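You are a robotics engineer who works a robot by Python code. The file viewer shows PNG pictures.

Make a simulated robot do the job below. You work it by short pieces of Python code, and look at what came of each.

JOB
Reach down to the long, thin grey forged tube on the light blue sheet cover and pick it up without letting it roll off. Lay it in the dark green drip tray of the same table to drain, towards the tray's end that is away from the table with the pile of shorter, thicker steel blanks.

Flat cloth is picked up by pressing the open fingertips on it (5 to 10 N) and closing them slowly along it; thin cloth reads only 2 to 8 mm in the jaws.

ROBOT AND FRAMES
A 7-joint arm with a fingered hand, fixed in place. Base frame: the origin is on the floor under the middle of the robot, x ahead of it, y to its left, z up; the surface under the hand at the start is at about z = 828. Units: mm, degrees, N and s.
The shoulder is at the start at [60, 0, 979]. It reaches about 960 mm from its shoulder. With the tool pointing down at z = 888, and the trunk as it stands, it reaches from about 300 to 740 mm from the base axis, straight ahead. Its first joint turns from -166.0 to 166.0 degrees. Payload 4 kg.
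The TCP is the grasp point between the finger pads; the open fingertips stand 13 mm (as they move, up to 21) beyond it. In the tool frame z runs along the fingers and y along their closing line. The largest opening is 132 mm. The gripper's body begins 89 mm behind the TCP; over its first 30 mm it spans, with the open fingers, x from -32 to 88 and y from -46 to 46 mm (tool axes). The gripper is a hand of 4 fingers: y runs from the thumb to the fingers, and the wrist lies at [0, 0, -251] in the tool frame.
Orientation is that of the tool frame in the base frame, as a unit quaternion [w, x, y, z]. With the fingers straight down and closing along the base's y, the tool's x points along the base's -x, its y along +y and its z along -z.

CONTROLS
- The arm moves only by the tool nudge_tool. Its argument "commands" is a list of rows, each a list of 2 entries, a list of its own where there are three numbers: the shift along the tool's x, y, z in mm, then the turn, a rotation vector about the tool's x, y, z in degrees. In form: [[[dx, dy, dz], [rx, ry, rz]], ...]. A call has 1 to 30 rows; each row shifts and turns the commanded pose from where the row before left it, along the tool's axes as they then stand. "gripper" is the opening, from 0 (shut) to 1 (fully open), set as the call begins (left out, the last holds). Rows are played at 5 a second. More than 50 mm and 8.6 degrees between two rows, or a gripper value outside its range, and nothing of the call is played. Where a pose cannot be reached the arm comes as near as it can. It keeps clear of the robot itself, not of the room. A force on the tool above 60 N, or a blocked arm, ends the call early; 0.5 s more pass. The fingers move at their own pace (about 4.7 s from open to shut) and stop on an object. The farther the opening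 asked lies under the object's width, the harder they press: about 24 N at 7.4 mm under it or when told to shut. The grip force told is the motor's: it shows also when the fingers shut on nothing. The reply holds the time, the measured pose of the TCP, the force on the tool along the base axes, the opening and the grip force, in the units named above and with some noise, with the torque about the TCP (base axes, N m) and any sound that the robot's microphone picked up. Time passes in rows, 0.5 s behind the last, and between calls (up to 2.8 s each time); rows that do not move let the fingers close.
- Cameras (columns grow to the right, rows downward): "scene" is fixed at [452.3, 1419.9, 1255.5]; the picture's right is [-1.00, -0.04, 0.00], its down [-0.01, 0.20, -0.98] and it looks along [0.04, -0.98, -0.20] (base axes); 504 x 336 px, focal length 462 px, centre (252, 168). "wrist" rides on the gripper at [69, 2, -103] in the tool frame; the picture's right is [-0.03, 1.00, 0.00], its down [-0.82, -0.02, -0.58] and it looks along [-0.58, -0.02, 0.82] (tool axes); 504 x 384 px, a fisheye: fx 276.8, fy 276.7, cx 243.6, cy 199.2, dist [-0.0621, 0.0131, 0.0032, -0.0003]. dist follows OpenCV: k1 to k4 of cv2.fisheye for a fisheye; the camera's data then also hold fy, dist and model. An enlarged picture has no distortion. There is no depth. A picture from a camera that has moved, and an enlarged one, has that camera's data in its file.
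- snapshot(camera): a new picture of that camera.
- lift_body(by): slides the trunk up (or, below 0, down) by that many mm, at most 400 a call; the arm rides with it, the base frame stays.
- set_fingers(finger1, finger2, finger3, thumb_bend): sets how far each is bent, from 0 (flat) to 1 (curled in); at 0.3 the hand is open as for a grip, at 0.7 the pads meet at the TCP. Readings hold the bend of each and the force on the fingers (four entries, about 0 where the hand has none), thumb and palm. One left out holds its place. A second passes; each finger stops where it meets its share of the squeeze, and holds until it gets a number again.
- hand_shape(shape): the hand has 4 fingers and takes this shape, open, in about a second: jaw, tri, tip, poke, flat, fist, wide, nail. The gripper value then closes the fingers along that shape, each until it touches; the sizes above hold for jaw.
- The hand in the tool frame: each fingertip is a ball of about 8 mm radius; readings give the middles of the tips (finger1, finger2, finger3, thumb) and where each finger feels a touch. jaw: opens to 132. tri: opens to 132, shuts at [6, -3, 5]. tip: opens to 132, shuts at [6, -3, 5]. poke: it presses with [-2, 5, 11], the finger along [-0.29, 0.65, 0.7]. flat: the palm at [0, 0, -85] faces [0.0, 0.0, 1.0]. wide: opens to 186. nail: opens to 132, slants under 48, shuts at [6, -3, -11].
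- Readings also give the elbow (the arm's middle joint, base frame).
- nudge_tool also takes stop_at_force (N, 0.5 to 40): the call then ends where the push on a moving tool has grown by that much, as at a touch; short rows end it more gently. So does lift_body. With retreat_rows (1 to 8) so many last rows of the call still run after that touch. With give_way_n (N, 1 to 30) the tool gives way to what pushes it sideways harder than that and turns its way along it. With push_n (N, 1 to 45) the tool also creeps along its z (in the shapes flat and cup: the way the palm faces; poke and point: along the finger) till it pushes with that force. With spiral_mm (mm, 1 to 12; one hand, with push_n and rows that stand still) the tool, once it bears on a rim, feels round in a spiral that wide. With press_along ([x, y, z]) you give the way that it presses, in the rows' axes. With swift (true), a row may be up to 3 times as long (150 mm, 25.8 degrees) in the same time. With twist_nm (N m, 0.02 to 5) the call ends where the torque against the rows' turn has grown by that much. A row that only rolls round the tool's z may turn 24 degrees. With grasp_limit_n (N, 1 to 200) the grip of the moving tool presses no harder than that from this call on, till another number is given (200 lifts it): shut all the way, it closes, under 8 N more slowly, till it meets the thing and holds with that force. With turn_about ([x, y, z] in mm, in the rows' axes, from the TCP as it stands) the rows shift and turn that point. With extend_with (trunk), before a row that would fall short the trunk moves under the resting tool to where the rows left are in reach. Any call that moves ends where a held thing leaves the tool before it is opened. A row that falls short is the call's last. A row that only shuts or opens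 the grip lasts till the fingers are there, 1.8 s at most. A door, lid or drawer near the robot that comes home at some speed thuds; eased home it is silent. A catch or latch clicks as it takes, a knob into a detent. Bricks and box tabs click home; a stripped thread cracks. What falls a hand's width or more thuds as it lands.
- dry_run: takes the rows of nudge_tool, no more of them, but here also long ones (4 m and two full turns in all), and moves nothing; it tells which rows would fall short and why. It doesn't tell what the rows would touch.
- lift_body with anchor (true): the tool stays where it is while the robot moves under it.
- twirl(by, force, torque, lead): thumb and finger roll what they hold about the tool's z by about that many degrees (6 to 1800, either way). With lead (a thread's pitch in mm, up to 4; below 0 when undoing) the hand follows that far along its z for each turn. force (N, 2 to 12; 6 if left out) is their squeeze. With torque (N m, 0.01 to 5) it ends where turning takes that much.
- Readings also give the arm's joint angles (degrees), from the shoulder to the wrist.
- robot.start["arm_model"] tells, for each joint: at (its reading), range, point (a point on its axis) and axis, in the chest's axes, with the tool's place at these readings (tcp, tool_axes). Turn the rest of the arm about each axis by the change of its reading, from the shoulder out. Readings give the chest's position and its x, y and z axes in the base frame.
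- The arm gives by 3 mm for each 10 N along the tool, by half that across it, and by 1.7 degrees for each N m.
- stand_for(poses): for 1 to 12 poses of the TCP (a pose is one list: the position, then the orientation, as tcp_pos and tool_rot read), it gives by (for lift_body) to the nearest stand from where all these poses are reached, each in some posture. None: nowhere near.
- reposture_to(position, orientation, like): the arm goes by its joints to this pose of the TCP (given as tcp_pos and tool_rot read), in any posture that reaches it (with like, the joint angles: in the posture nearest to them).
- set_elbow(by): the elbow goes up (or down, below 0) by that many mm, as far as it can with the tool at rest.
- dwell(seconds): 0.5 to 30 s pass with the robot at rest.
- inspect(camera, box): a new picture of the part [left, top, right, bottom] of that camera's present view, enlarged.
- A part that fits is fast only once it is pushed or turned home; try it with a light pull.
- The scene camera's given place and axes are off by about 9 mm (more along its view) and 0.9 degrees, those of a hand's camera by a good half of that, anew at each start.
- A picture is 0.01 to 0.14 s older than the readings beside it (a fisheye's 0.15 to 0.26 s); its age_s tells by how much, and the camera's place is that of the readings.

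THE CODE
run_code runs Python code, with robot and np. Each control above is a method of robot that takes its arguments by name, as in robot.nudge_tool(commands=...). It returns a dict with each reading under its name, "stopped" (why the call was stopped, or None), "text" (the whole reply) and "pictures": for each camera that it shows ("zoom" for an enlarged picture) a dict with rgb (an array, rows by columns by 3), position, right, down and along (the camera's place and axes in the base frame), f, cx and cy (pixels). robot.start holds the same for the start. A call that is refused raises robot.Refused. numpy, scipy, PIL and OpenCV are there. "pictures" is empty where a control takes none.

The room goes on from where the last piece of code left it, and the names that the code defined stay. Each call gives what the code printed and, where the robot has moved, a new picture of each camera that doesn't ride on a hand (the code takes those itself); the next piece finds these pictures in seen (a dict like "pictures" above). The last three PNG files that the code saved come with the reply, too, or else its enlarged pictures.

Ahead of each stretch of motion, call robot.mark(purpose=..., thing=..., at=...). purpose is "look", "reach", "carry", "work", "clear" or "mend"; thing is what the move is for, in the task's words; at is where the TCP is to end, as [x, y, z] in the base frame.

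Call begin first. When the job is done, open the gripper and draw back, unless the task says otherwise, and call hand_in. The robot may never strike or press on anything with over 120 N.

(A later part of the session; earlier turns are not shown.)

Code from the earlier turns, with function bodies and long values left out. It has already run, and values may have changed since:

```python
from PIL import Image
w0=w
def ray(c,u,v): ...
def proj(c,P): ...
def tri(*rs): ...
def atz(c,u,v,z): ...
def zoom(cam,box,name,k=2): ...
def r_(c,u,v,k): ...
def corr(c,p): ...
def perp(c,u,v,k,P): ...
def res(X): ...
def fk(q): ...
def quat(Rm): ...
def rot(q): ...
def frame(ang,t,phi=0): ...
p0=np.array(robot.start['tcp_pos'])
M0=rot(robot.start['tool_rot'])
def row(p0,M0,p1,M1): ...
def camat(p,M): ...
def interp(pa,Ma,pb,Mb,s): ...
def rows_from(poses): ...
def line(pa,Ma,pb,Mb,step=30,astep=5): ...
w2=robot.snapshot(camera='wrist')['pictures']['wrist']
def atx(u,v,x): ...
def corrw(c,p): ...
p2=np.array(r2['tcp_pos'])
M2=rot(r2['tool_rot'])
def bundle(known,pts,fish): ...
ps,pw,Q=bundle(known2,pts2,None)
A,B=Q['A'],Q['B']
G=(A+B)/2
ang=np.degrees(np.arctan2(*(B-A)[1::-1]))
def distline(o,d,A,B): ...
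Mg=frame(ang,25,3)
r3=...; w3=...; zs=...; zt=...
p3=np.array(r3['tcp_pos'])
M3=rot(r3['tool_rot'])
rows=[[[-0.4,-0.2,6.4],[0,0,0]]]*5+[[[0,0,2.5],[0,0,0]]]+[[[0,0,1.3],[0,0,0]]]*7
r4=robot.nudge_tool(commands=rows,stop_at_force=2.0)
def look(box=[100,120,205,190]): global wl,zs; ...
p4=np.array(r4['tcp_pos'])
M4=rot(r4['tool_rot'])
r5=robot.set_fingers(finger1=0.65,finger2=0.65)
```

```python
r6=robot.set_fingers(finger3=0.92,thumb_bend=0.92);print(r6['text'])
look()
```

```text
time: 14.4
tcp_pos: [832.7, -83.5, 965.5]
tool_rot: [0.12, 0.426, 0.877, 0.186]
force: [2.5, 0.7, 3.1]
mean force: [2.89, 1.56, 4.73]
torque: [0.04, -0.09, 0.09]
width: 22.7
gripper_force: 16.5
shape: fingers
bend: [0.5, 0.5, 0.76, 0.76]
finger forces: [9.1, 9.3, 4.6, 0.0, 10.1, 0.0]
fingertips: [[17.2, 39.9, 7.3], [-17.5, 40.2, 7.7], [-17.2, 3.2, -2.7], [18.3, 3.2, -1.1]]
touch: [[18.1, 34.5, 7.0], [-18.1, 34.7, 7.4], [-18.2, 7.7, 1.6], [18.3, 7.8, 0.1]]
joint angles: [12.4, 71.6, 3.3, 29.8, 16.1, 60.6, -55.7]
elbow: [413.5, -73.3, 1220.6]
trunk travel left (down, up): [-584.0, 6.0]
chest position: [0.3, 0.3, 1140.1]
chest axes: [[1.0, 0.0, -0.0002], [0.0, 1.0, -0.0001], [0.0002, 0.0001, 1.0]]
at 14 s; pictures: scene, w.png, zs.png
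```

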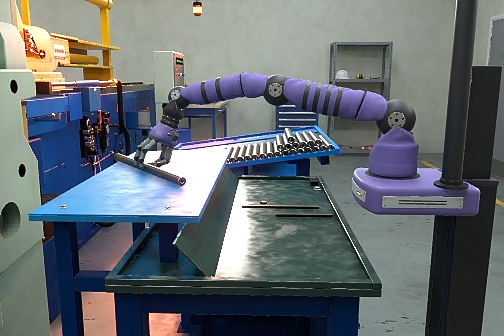

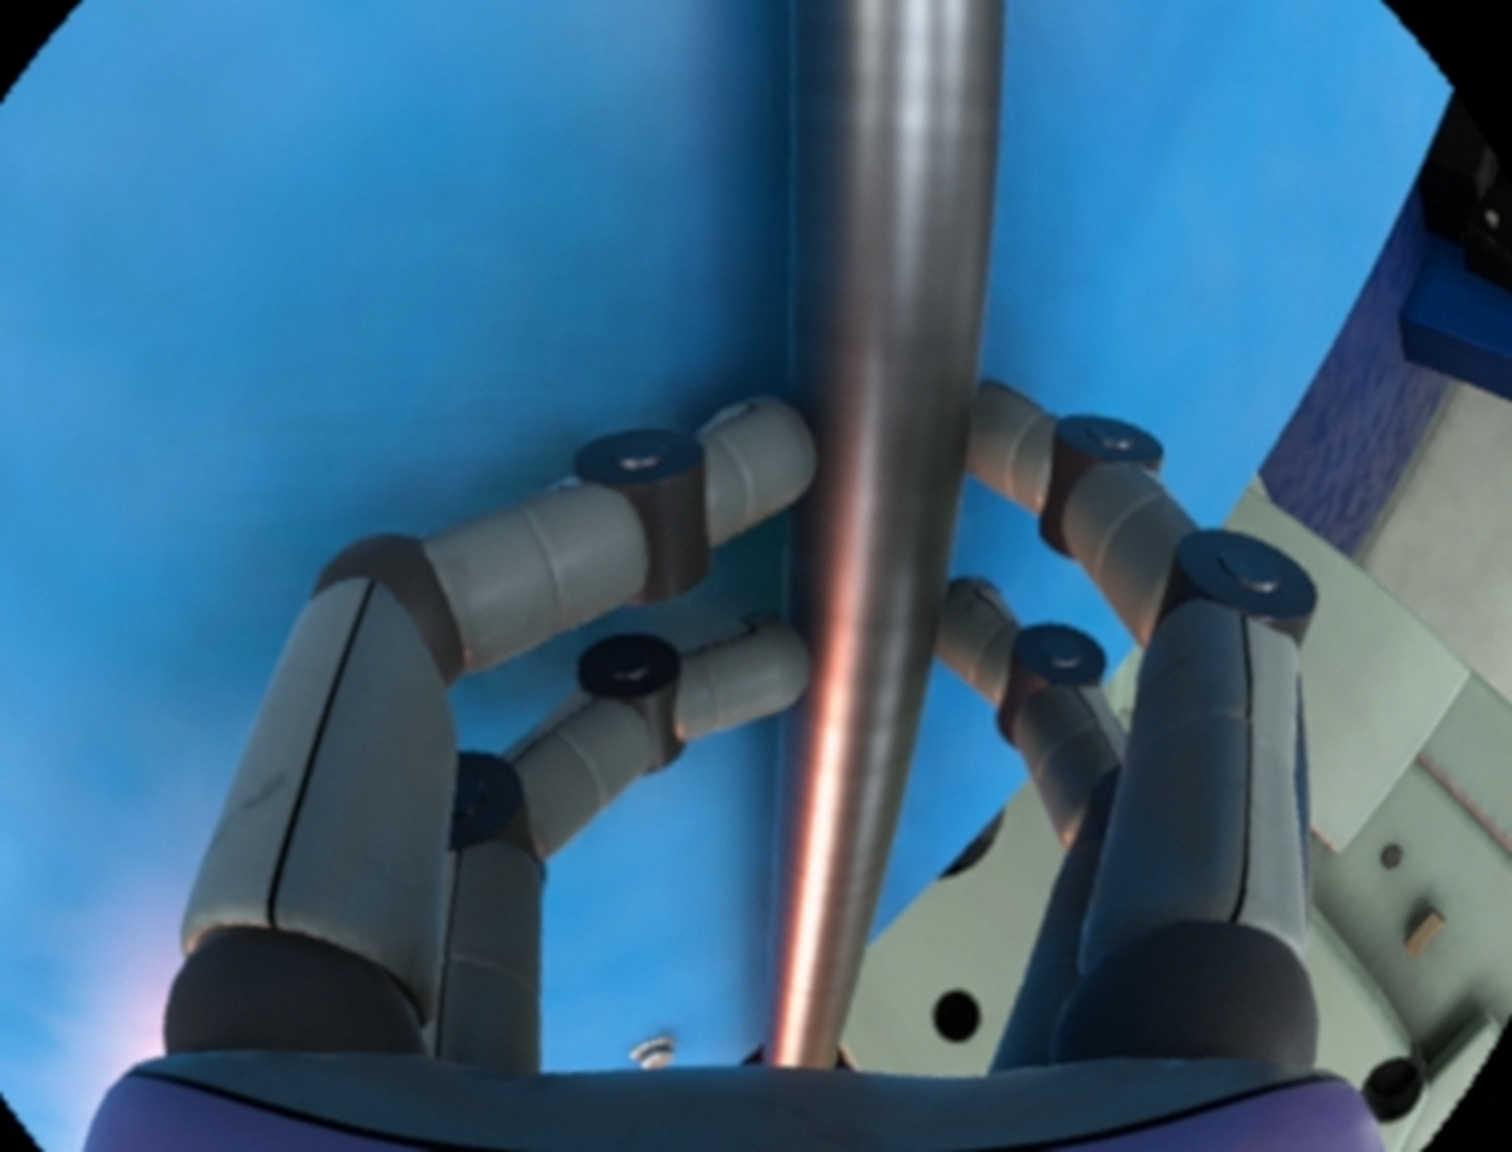

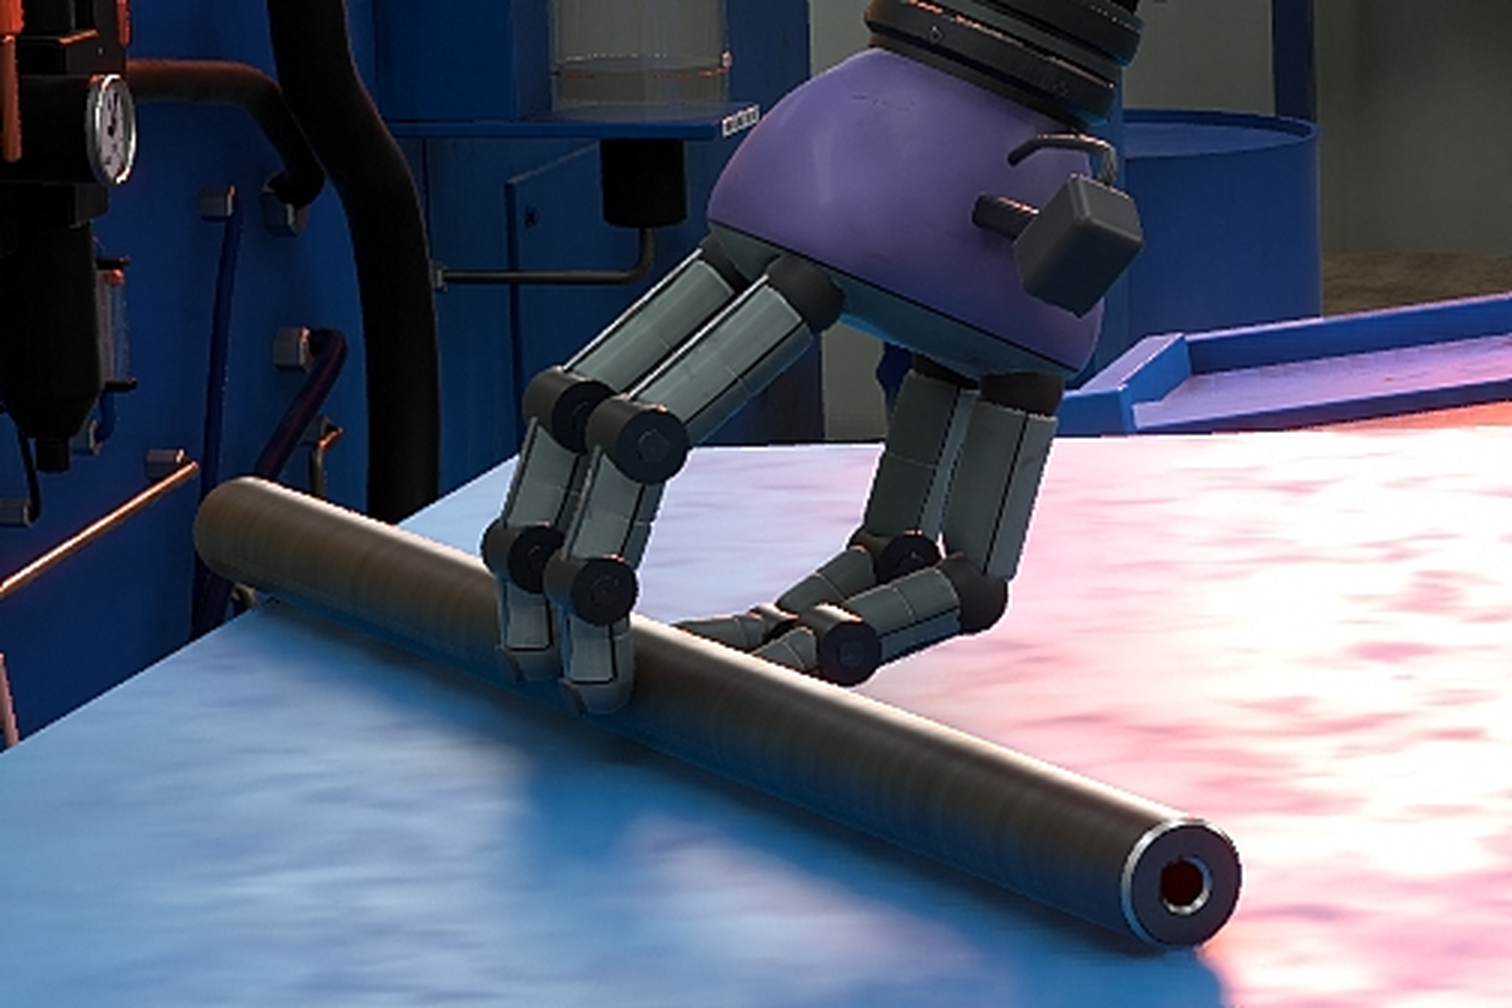

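```python
robot.mark(purpose='carry',thing='long thin grey forged tube',at=[380,218,848])
def wr(v,M=None):
    M=Mg if M is None else M
    return [[float(x) for x in M.T@np.array(v,float)],[0,0,0]]
r7=robot.nudge_tool(commands=[wr([0,0,0])]*3+[wr([0,0,1.5])]*2+[wr([0,0,2.5])]*5);print(r7['text'])
look()
```

```text
time: 16.9
tcp_pos: [833.5, -82.6, 983.8]
tool_rot: [0.119, 0.427, 0.877, 0.187]
force: [0.8, 1.5, 4.4]
torque: [0.06, -0.06, 0.0]
width: 1.3
gripper_force: 2.4
shape: fingers
bend: [0.61, 0.62, 0.78, 0.84]
finger forces: [2.8, 0.7, 0.0, 0.0, 0.0, 0.1]
fingertips: [[17.8, 22.8, 4.6], [-17.9, 21.1, 4.9], [-18.2, 6.2, -3.8], [18.1, 13.8, -8.4]]
touch: [[18.3, 19.2, 9.6], [-17.3, 16.9, 10.9], -, -]
joint angles: [12.3, 71.1, 3.2, 27.7, 15.9, 63.0, -54.8]
elbow: [413.5, -75.1, 1224.9]
joints allow a turn about the tool's z of: [230.0, -120.0]
trunk travel left (down, up): [-584.0, 6.0]
chest position: [0.2, 0.4, 1140.2]
chest axes: [[1.0, 0.0, -0.0001], [0.0, 1.0, -0.0002], [0.0001, 0.0002, 1.0]]
at 17 s; pictures: scene, w.png, zs.png
```

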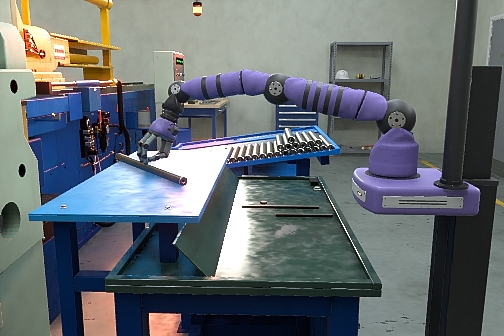

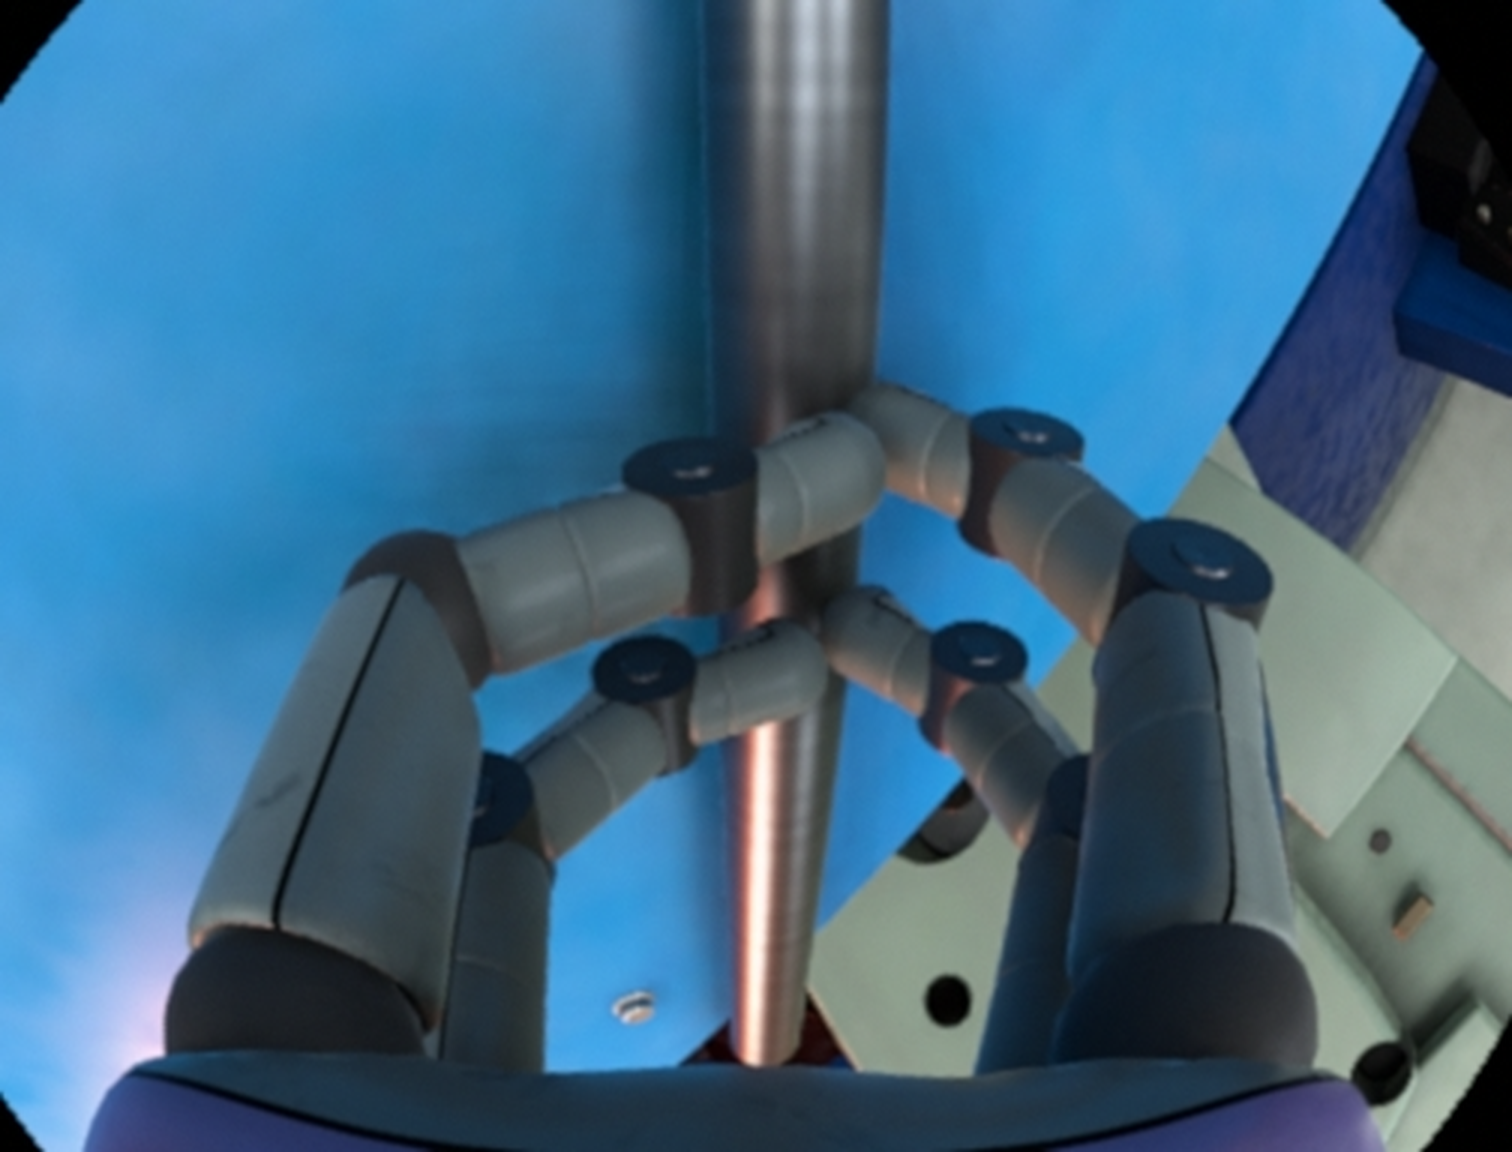

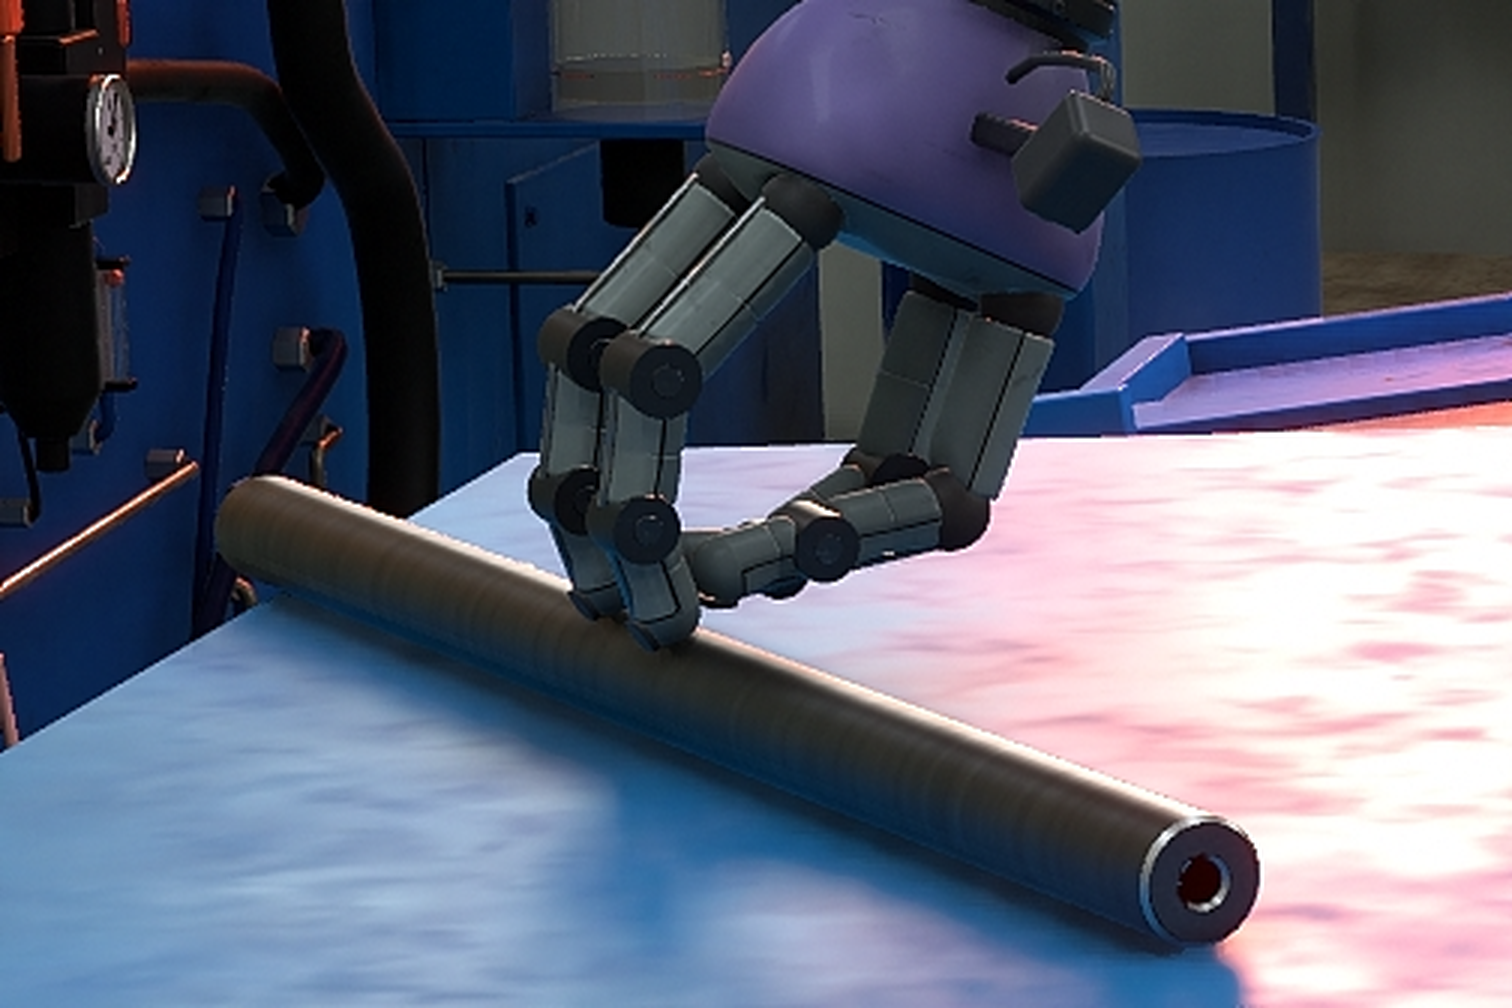

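```python
robot.mark(purpose='mend',thing='long thin grey forged tube',at=[822,-91,958])
r8=robot.nudge_tool(commands=[wr([0,0,7])]);print(r8['text'])
z1=zoom('scene',[100,120,205,190],'z1.png',3)
r9=robot.set_fingers(finger1=0.33,finger2=0.33,finger3=0.81,thumb_bend=0.82);print(r9['text'])
look()
```

```text
time: 17.7
tcp_pos: [831.7, -83.2, 985.7]
tool_rot: [0.117, 0.428, 0.877, 0.184]
force: [0.4, 0.5, 1.1]
torque: [-0.01, -0.04, 0.03]
width: 0.0
gripper_force: 0.0
shape: fingers
bend: [0.63, 0.67, 0.77, 0.82]
finger forces: [0.1, 0.1, 0.0, 0.1, 0.0, 0.0]
fingertips: [[18.5, 19.8, 5.1], [-18.5, 14.8, 3.2], [-17.6, 4.3, -2.6], [18.0, 12.8, -7.7]]
joint angles: [12.2, 71.1, 3.0, 27.0, 15.8, 63.9, -54.4]
elbow: [414.3, -75.9, 1223.9]
joints allow a turn about the tool's z of: [230.0, -120.0]
trunk travel left (down, up): [-584.0, 6.0]
chest position: [0.4, 0.2, 1140.1]
chest axes: [[1.0, 0.0, -0.0003], [0.0, 1.0, 0.0], [0.0003, 0.0, 1.0]]
stopped in row 1: the held thing left the tool; the commanded pose is now the measured one
time: 18.9
tcp_pos: [831.9, -83.1, 985.2]
tool_rot: [0.117, 0.429, 0.877, 0.184]
force: [-0.2, -0.7, 0.2]
mean force: [0.1, 0.0, -0.12]
torque: [0.06, 0.05, -0.02]
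width: 35.1
gripper_force: 0.1
shape: fingers
bend: [0.38, 0.39, 0.81, 0.88]
finger forces: [0.0, 0.0, 0.0, 0.1, 0.0, 0.0]
fingertips: [[17.8, 60.7, 5.7], [-18.4, 58.4, 6.6], [-18.1, 10.3, -9.2], [18.7, 12.5, -9.7]]
joint angles: [12.2, 71.5, 3.0, 26.2, 15.7, 64.4, -54.2]
elbow: [415.9, -75.5, 1220.6]
trunk travel left (down, up): [-584.0, 6.0]
chest position: [0.4, 0.2, 1140.1]
chest axes: [[1.0, 0.0, -0.0003], [0.0, 1.0, 0.0], [0.0003, 0.0, 1.0]]
at 19 s; pictures: scene, z1.png, w.png, zs.png
```

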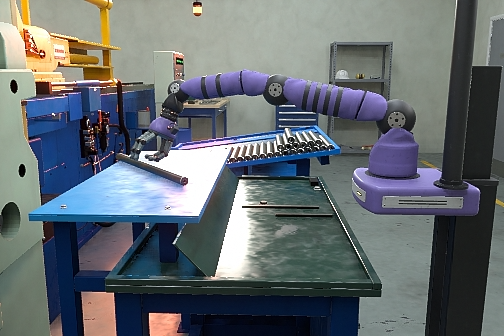

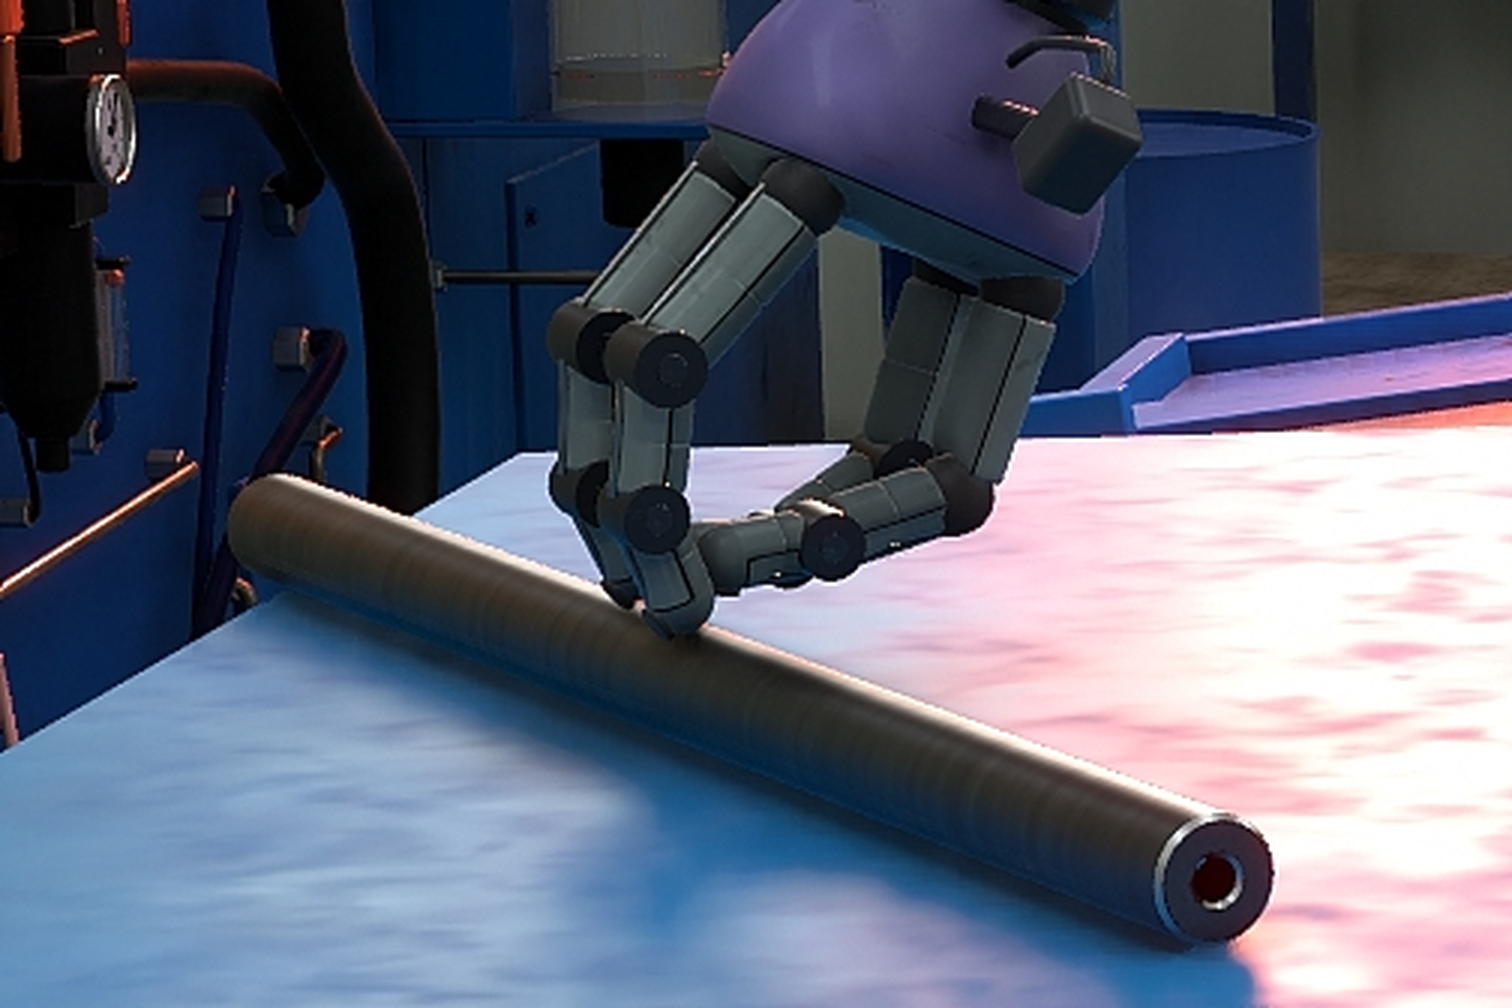

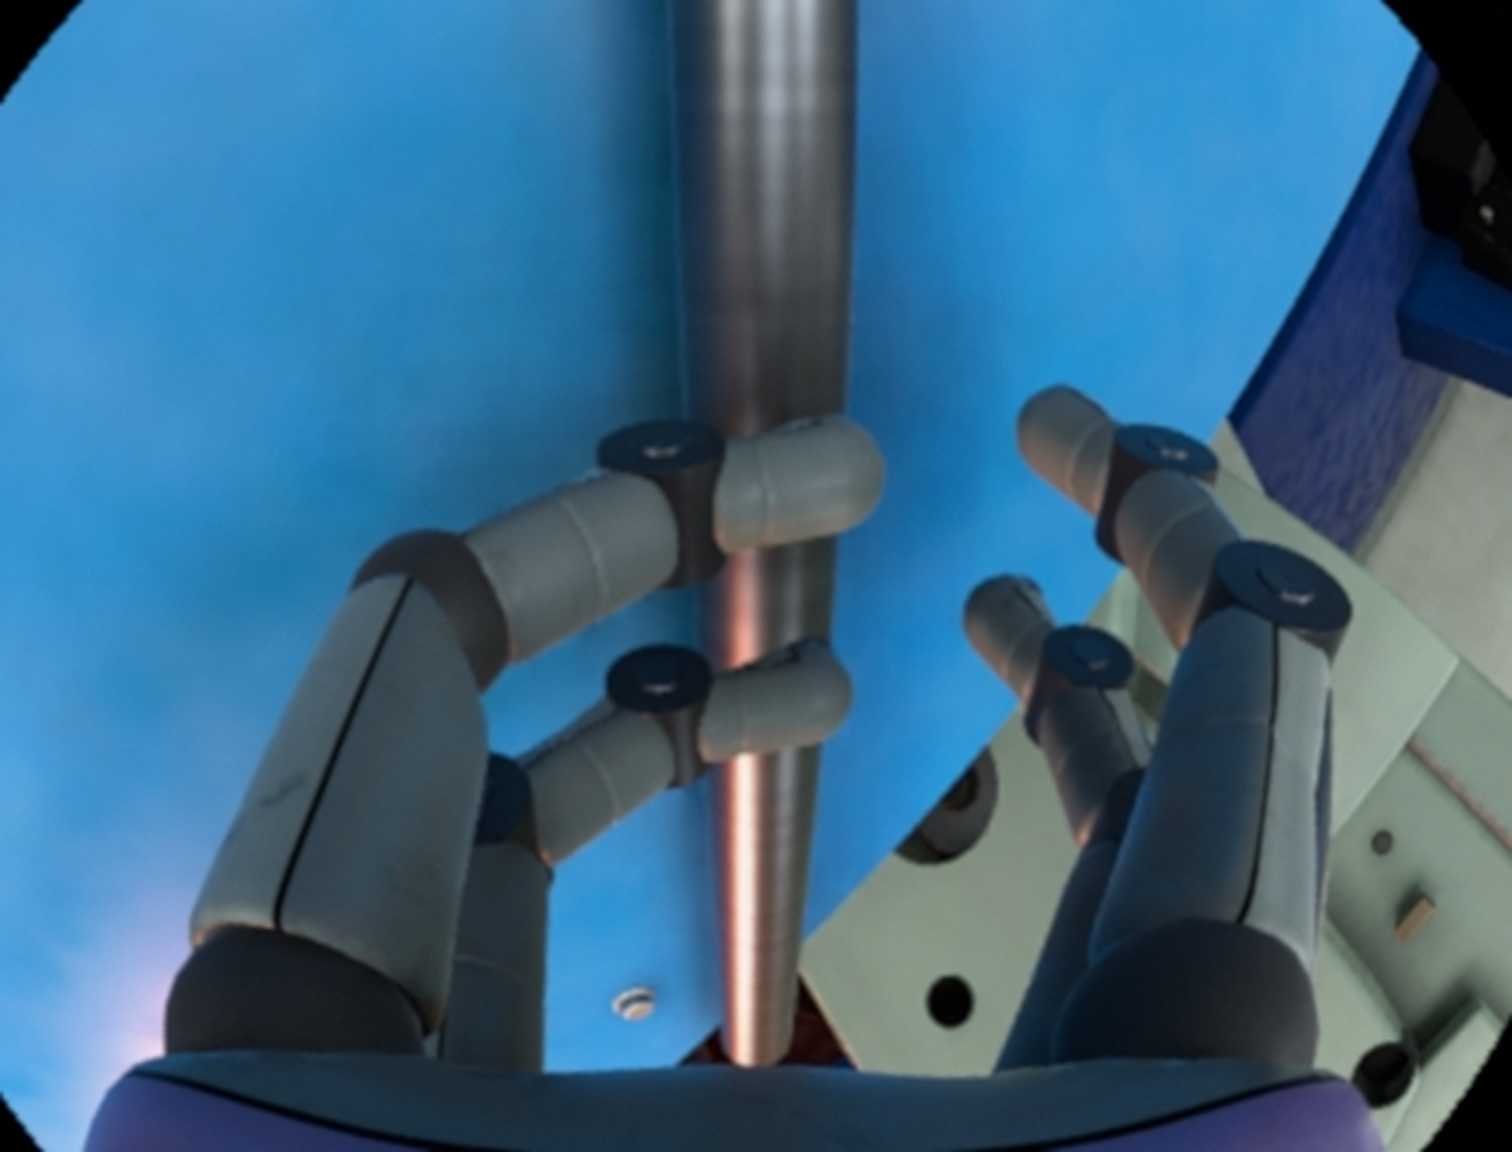

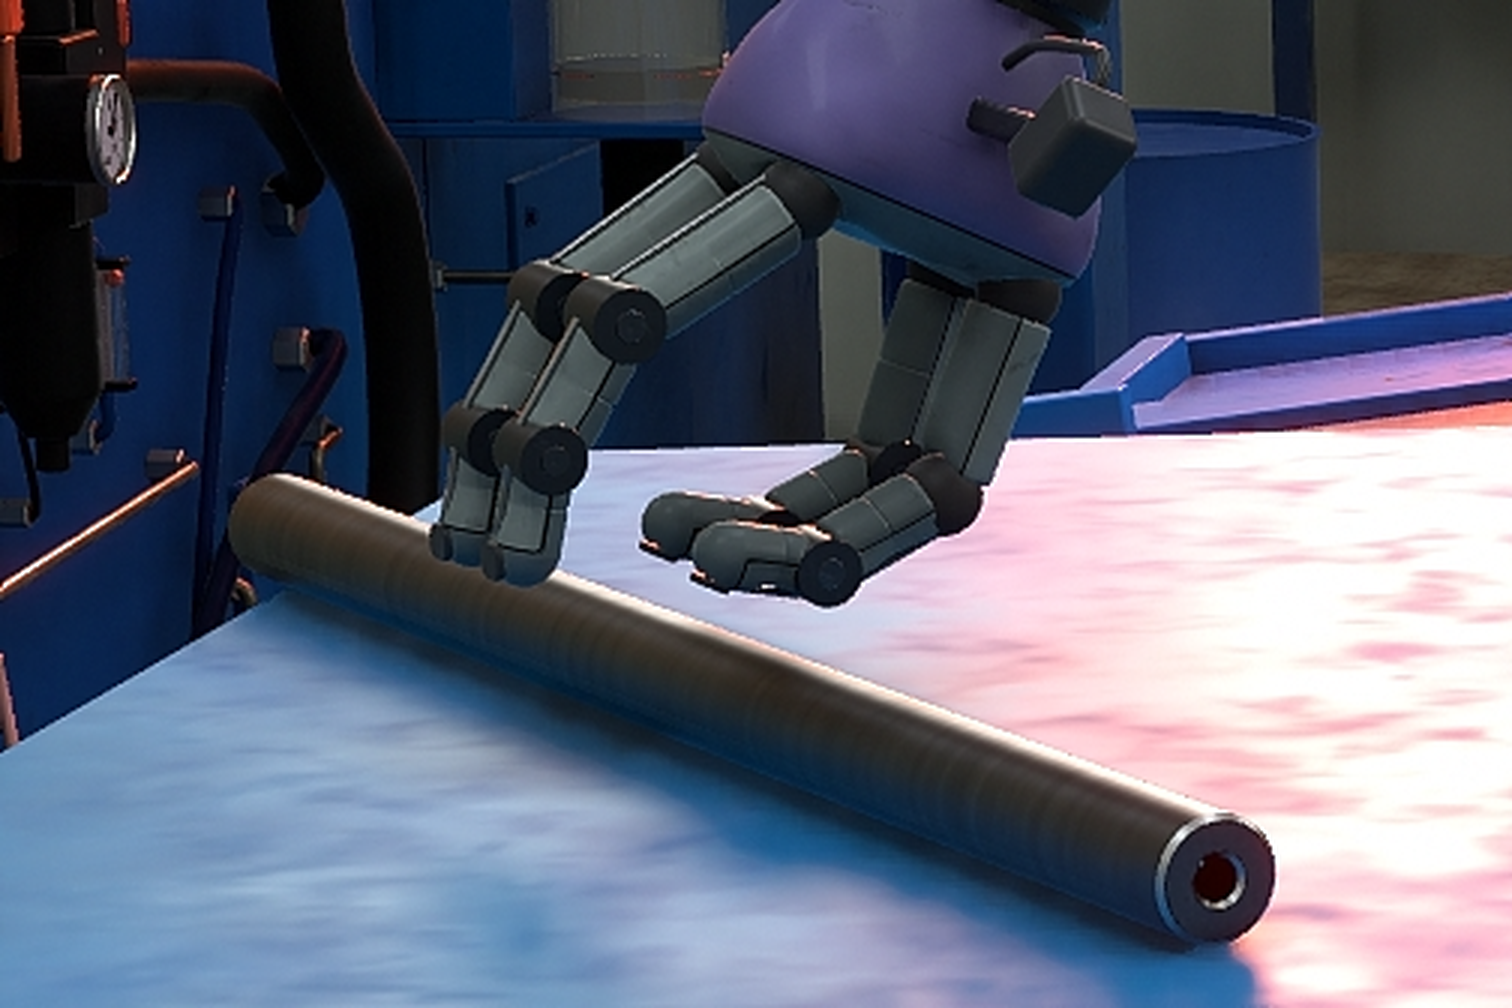

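```python
zt=zoom('wrist',[170,60,370,370],'zt.png',2)
p9=np.array(r9['tcp_pos']);M9=rot(r9['tool_rot'])
Wl=corrw(wl,pw)
ct=dict(wl);ct['position']=M9.T@(Wl['position']-p9)
for k in('right','down','along'):ct[k]=M9.T@Wl[k]
for n,u,v,x in[('th tip',832,470,18),('th dip',660,447,27.5),('f3 tip',805,690,-18),('f3 dip',658,681,-8.5),('f1 tip',1062,430,18),('f1 dip',1165,451,27.5)]: print(n,atx(u,v,x))
dv=(B-A)/np.linalg.norm(B-A);dv[2]=0;nv=np.array([-dv[1],dv[0],0])
for u,v in[((672+858)/2,50),((682+850)/2,350),((716+815)/2,820),(757,1045)]:
    P=atz(Wl,u/3,v/3,969.5);print(P,(P-G)@dv,(P-G)@nv)
for u,v in[(1173,887),(1218,879)]:
    P=atz(corr(zs,ps),u/3,v/3,970.1);print(P,(P-G)@dv,(P-G)@nv)
```

```text
th tip [18.  12.9 -8.8]
th dip [ 27.5  -8.  -21.6]
f3 tip [-18.   10.2 -11.1]
f3 dip [ -8.5 -10.9 -19.7]
f1 tip [18.  51.2  6.8]
f1 dip [ 27.5  54.5 -20.5]
[796.8 -17.5 969.5] -71.714697975359 -11.11187501937004
[826.5 -55.5 969.5] -23.48682736175132 -11.511213649294385
[ 900.5 -148.   969.5] 94.97034171498491 -11.149485213507674
[ 997.8 -273.1  969.5] 253.4456449284611 -12.836378827711888
[691.3 134.9 970.1] -256.662603171712 1.1452734489603262
[683.6 127.6 970.1] -255.74013134726883 -9.424915732860399
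at 19 s; pictures: zt.png
```

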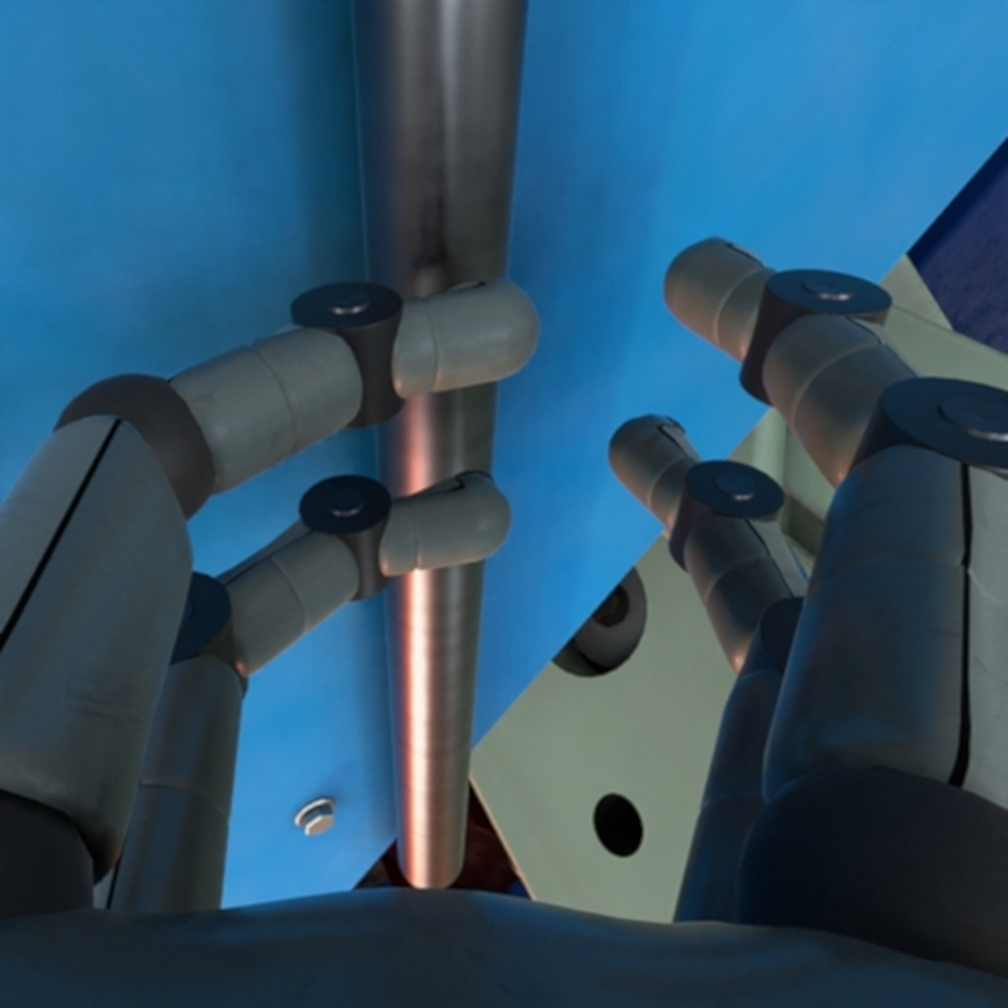

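```python
G2=G-11.4*nv;G2[2]=969.0
Mg2=frame(ang,23,2)
tipw=G2-24*nv;tipw[2]=964.8
pg2=tipw-Mg2@np.array([0,11.5,-9.4])
print(pg2,np.linalg.norm(pg2-251*Mg2[:,2]-[60,0,1140]),Mg2.T@(G2-pg2),(pg2-p9)@nv)
dl=pg2-p9;dh=dl*[1,1,0];dz=dl[2];print(dl)
poses=[(p9,M9)]
for sh,zz in[(0.3,0),(0.6,-2),(0.85,-6),(0.97,-11),(1,-16),(1,-21)]:
    poses.append((p9+dh*sh+[0,0,zz],interp(p9,M9,pg2,Mg2,sh)[1]))
zz=-21
while zz>dz-4:
    zz-=max(0.9,min(4,(zz-dz-2)*0.6));poses.append((p9+dh+[0,0,zz],Mg2))
rows=rows_from(poses);print(len(rows))
d=robot.dry_run(commands=rows);print(d['text'])
if 'every row is in reach' in d['text']:
    robot.mark(purpose='mend',thing='long thin grey forged tube',at=[float(x) for x in pg2.round()])
    r10=robot.nudge_tool(commands=rows,stop_at_force=1.5);print(r10['text']);look()
    p10=np.array(r10['tcp_pos']);M10=rot(r10['tool_rot']);print([(p10+M10@np.array(f)).round(1) for f in r10['fingertips']],M10.T@(G2-p10))
```

```text
[817.20771797 -93.3111722  951.65911742] 692.2599221801152 [ 0.19234581 35.23317286 -3.89193681] -17.855197092936805
[-14.69228203 -10.2111722  -33.54088258]
17
every row is in reach
fingertips at the last pose, as now bent (base frame): [[852.0, -43.0, 967.0], [872.0, -73.0, 966.0], [832.0, -104.0, 963.0], [812.0, -74.0, 963.0]]
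time: 22.3
tcp_pos: [817.2, -93.2, 952.8]
tool_rot: [0.104, 0.427, 0.882, 0.172]
force: [0.3, 0.8, 1.7]
torque: [-0.08, 0.01, 0.03]
width: 43.7
gripper_force: 0.6
shape: fingers
bend: [0.33, 0.33, 0.81, 0.82]
finger forces: [0.1, 0.0, 1.8, 0.0, 0.0, 0.1]
fingertips: [[18.0, 68.1, 4.7], [-17.5, 69.0, 4.7], [-18.1, 10.3, -9.2], [17.9, 12.0, -8.2]]
touch: [-, -, [-17.7, -15.0, -7.5], -]
joint angles: [13.2, 70.1, 3.3, 34.1, 15.5, 60.1, -56.8]
elbow: [407.6, -80.5, 1229.0]
joints allow a turn about the tool's z of: [240.0, -120.0]
trunk travel left (down, up): [-584.0, 6.0]
chest position: [0.3, 0.2, 1140.1]
chest axes: [[1.0, 0.0, -0.0001], [0.0, 1.0, 0.0], [0.0001, 0.0, 1.0]]
stopped in row 14: the force on the tool changed by as much as was asked; the commanded pose now lies on the row's line, as far along as the tool got
[array([856.5, -38.7, 974.5]), array([879. , -66.2, 976.2]), array([ 832.7, -103.5,  966. ]), array([812.1, -73.9, 964.4])] [-0.04465835 34.73384636 -2.81077235]
at 22 s; pictures: scene, w.png, zs.png
```

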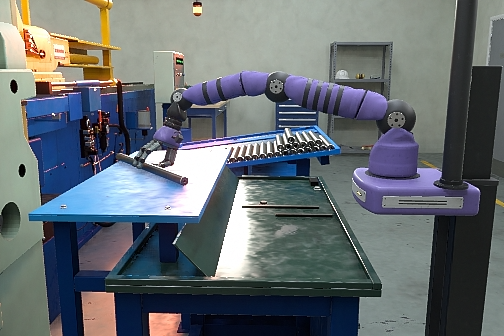

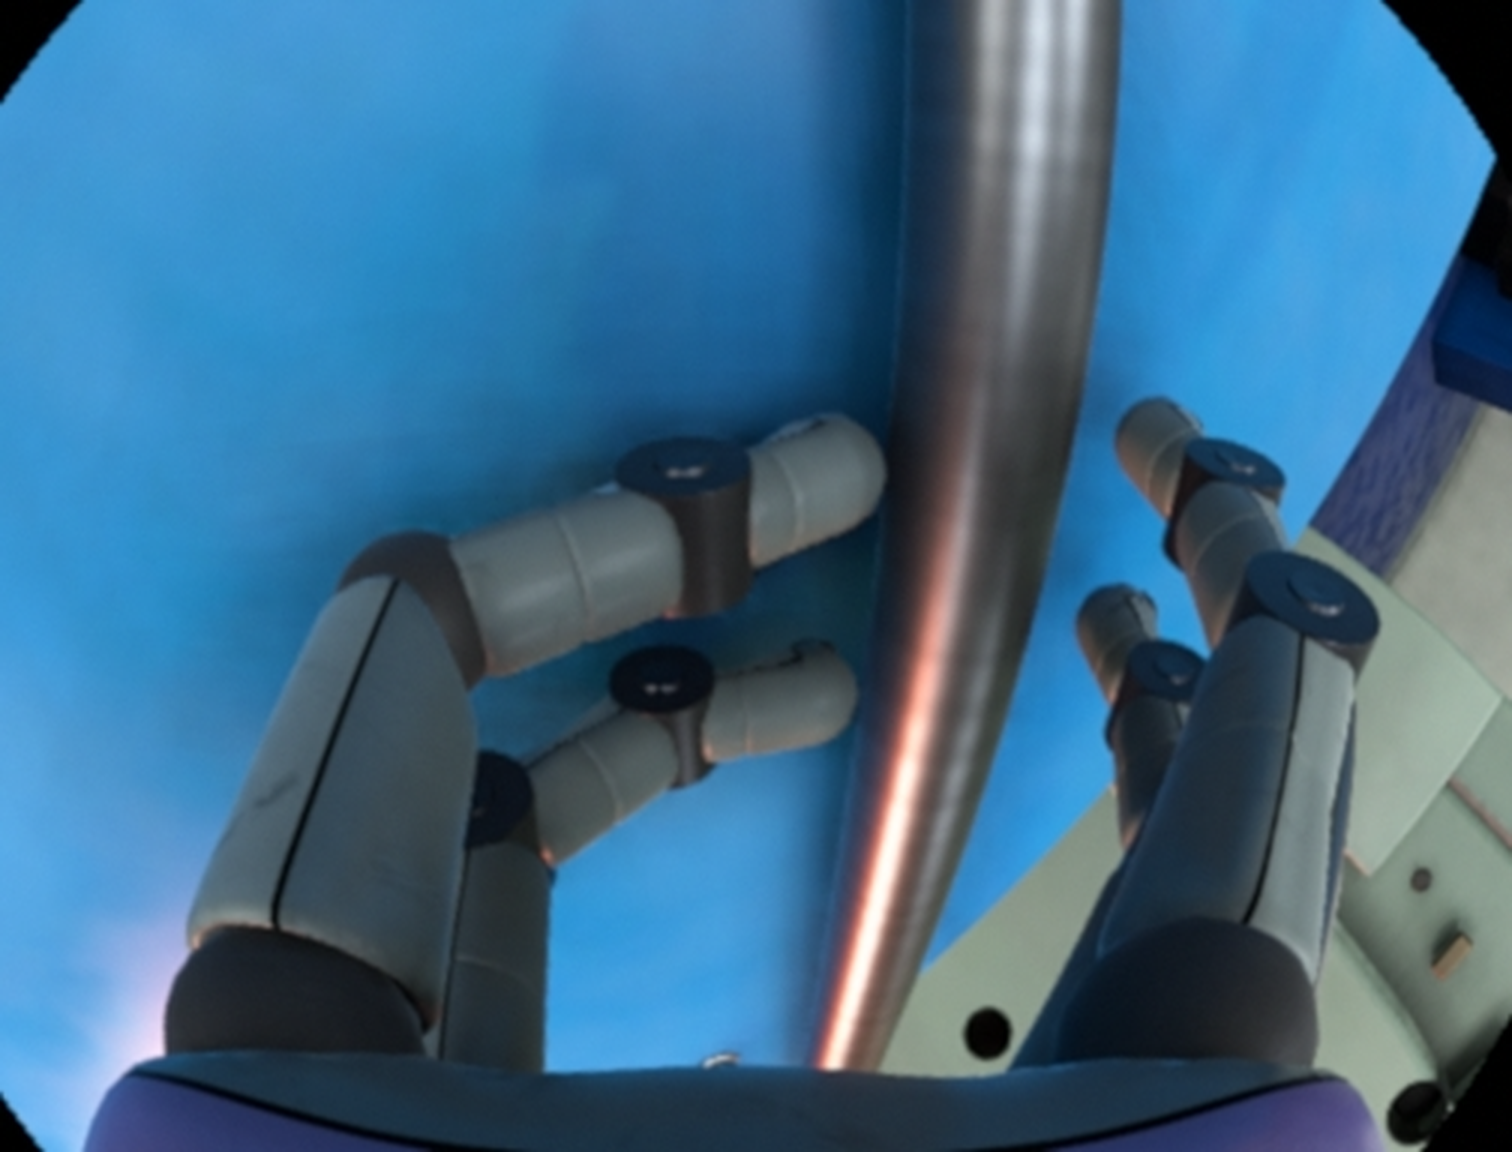

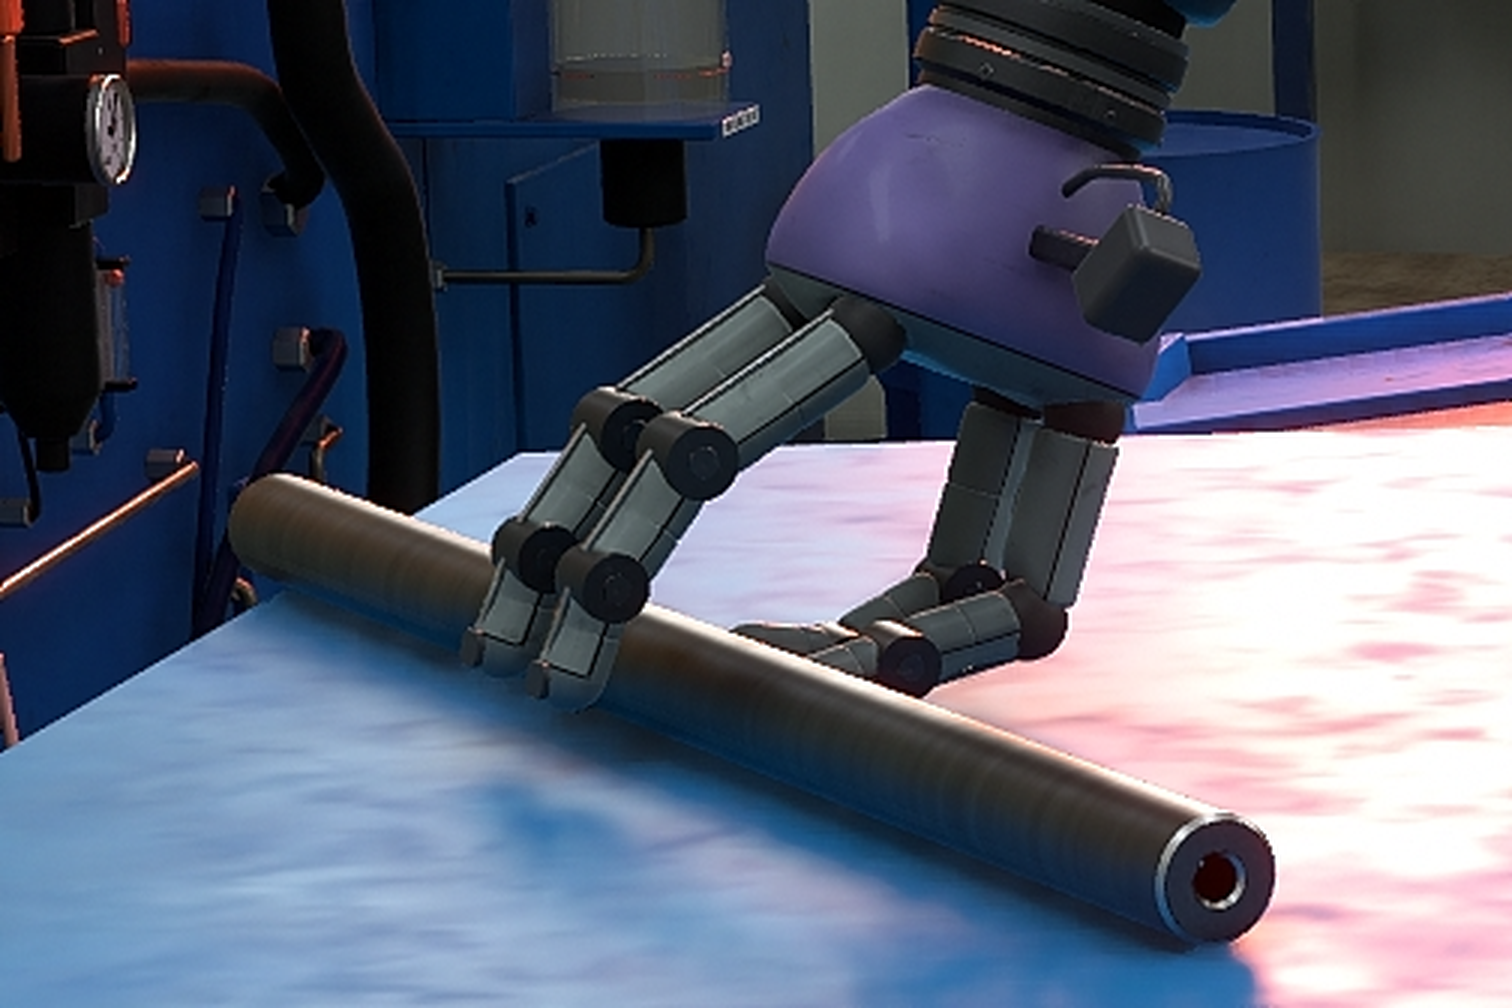

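```python
def rep(r):
    print(r['text']);p=np.array(r['tcp_pos']);M=rot(r['tool_rot']);print('tips world',[(p+M@np.array(f)).round(1).tolist() for f in r['fingertips']]);return p,M
r11=robot.set_fingers(finger1=0.65,finger2=0.65);p11,M11=rep(r11);look()
```

```text
time: 23.6
tcp_pos: [818.7, -91.6, 953.6]
tool_rot: [0.104, 0.426, 0.882, 0.173]
force: [4.0, 2.1, 3.0]
mean force: [2.2, 1.43, 2.63]
torque: [-0.1, -0.03, -0.04]
width: 22.3
gripper_force: 15.3
shape: fingers
bend: [0.48, 0.48, 0.8, 0.81]
finger forces: [8.3, 8.1, 6.8, 0.0, 7.3, 0.0]
fingertips: [[17.2, 43.4, 9.2], [-18.1, 44.4, 8.9], [-18.0, 8.9, -7.9], [18.2, 8.3, -6.3]]
touch: [[18.6, 40.8, 2.1], [-17.8, 39.9, 2.9], [-20.8, 14.6, -3.8], [17.8, 15.0, -5.9]]
joint angles: [13.1, 70.2, 3.2, 33.8, 15.5, 60.3, -56.7]
elbow: [411.1, -82.1, 1227.7]
trunk travel left (down, up): [-584.0, 6.0]
chest position: [0.3, 0.4, 1140.1]
chest axes: [[1.0, 0.0, -0.0002], [0.0, 1.0, -0.0002], [0.0002, 0.0002, 1.0]]
tips world [[842.2, -51.0, 961.6], [864.5, -78.3, 963.6], [833.5, -102.3, 965.0], [811.4, -73.8, 962.0]]
at 24 s; pictures: scene, w.png, zs.png
```

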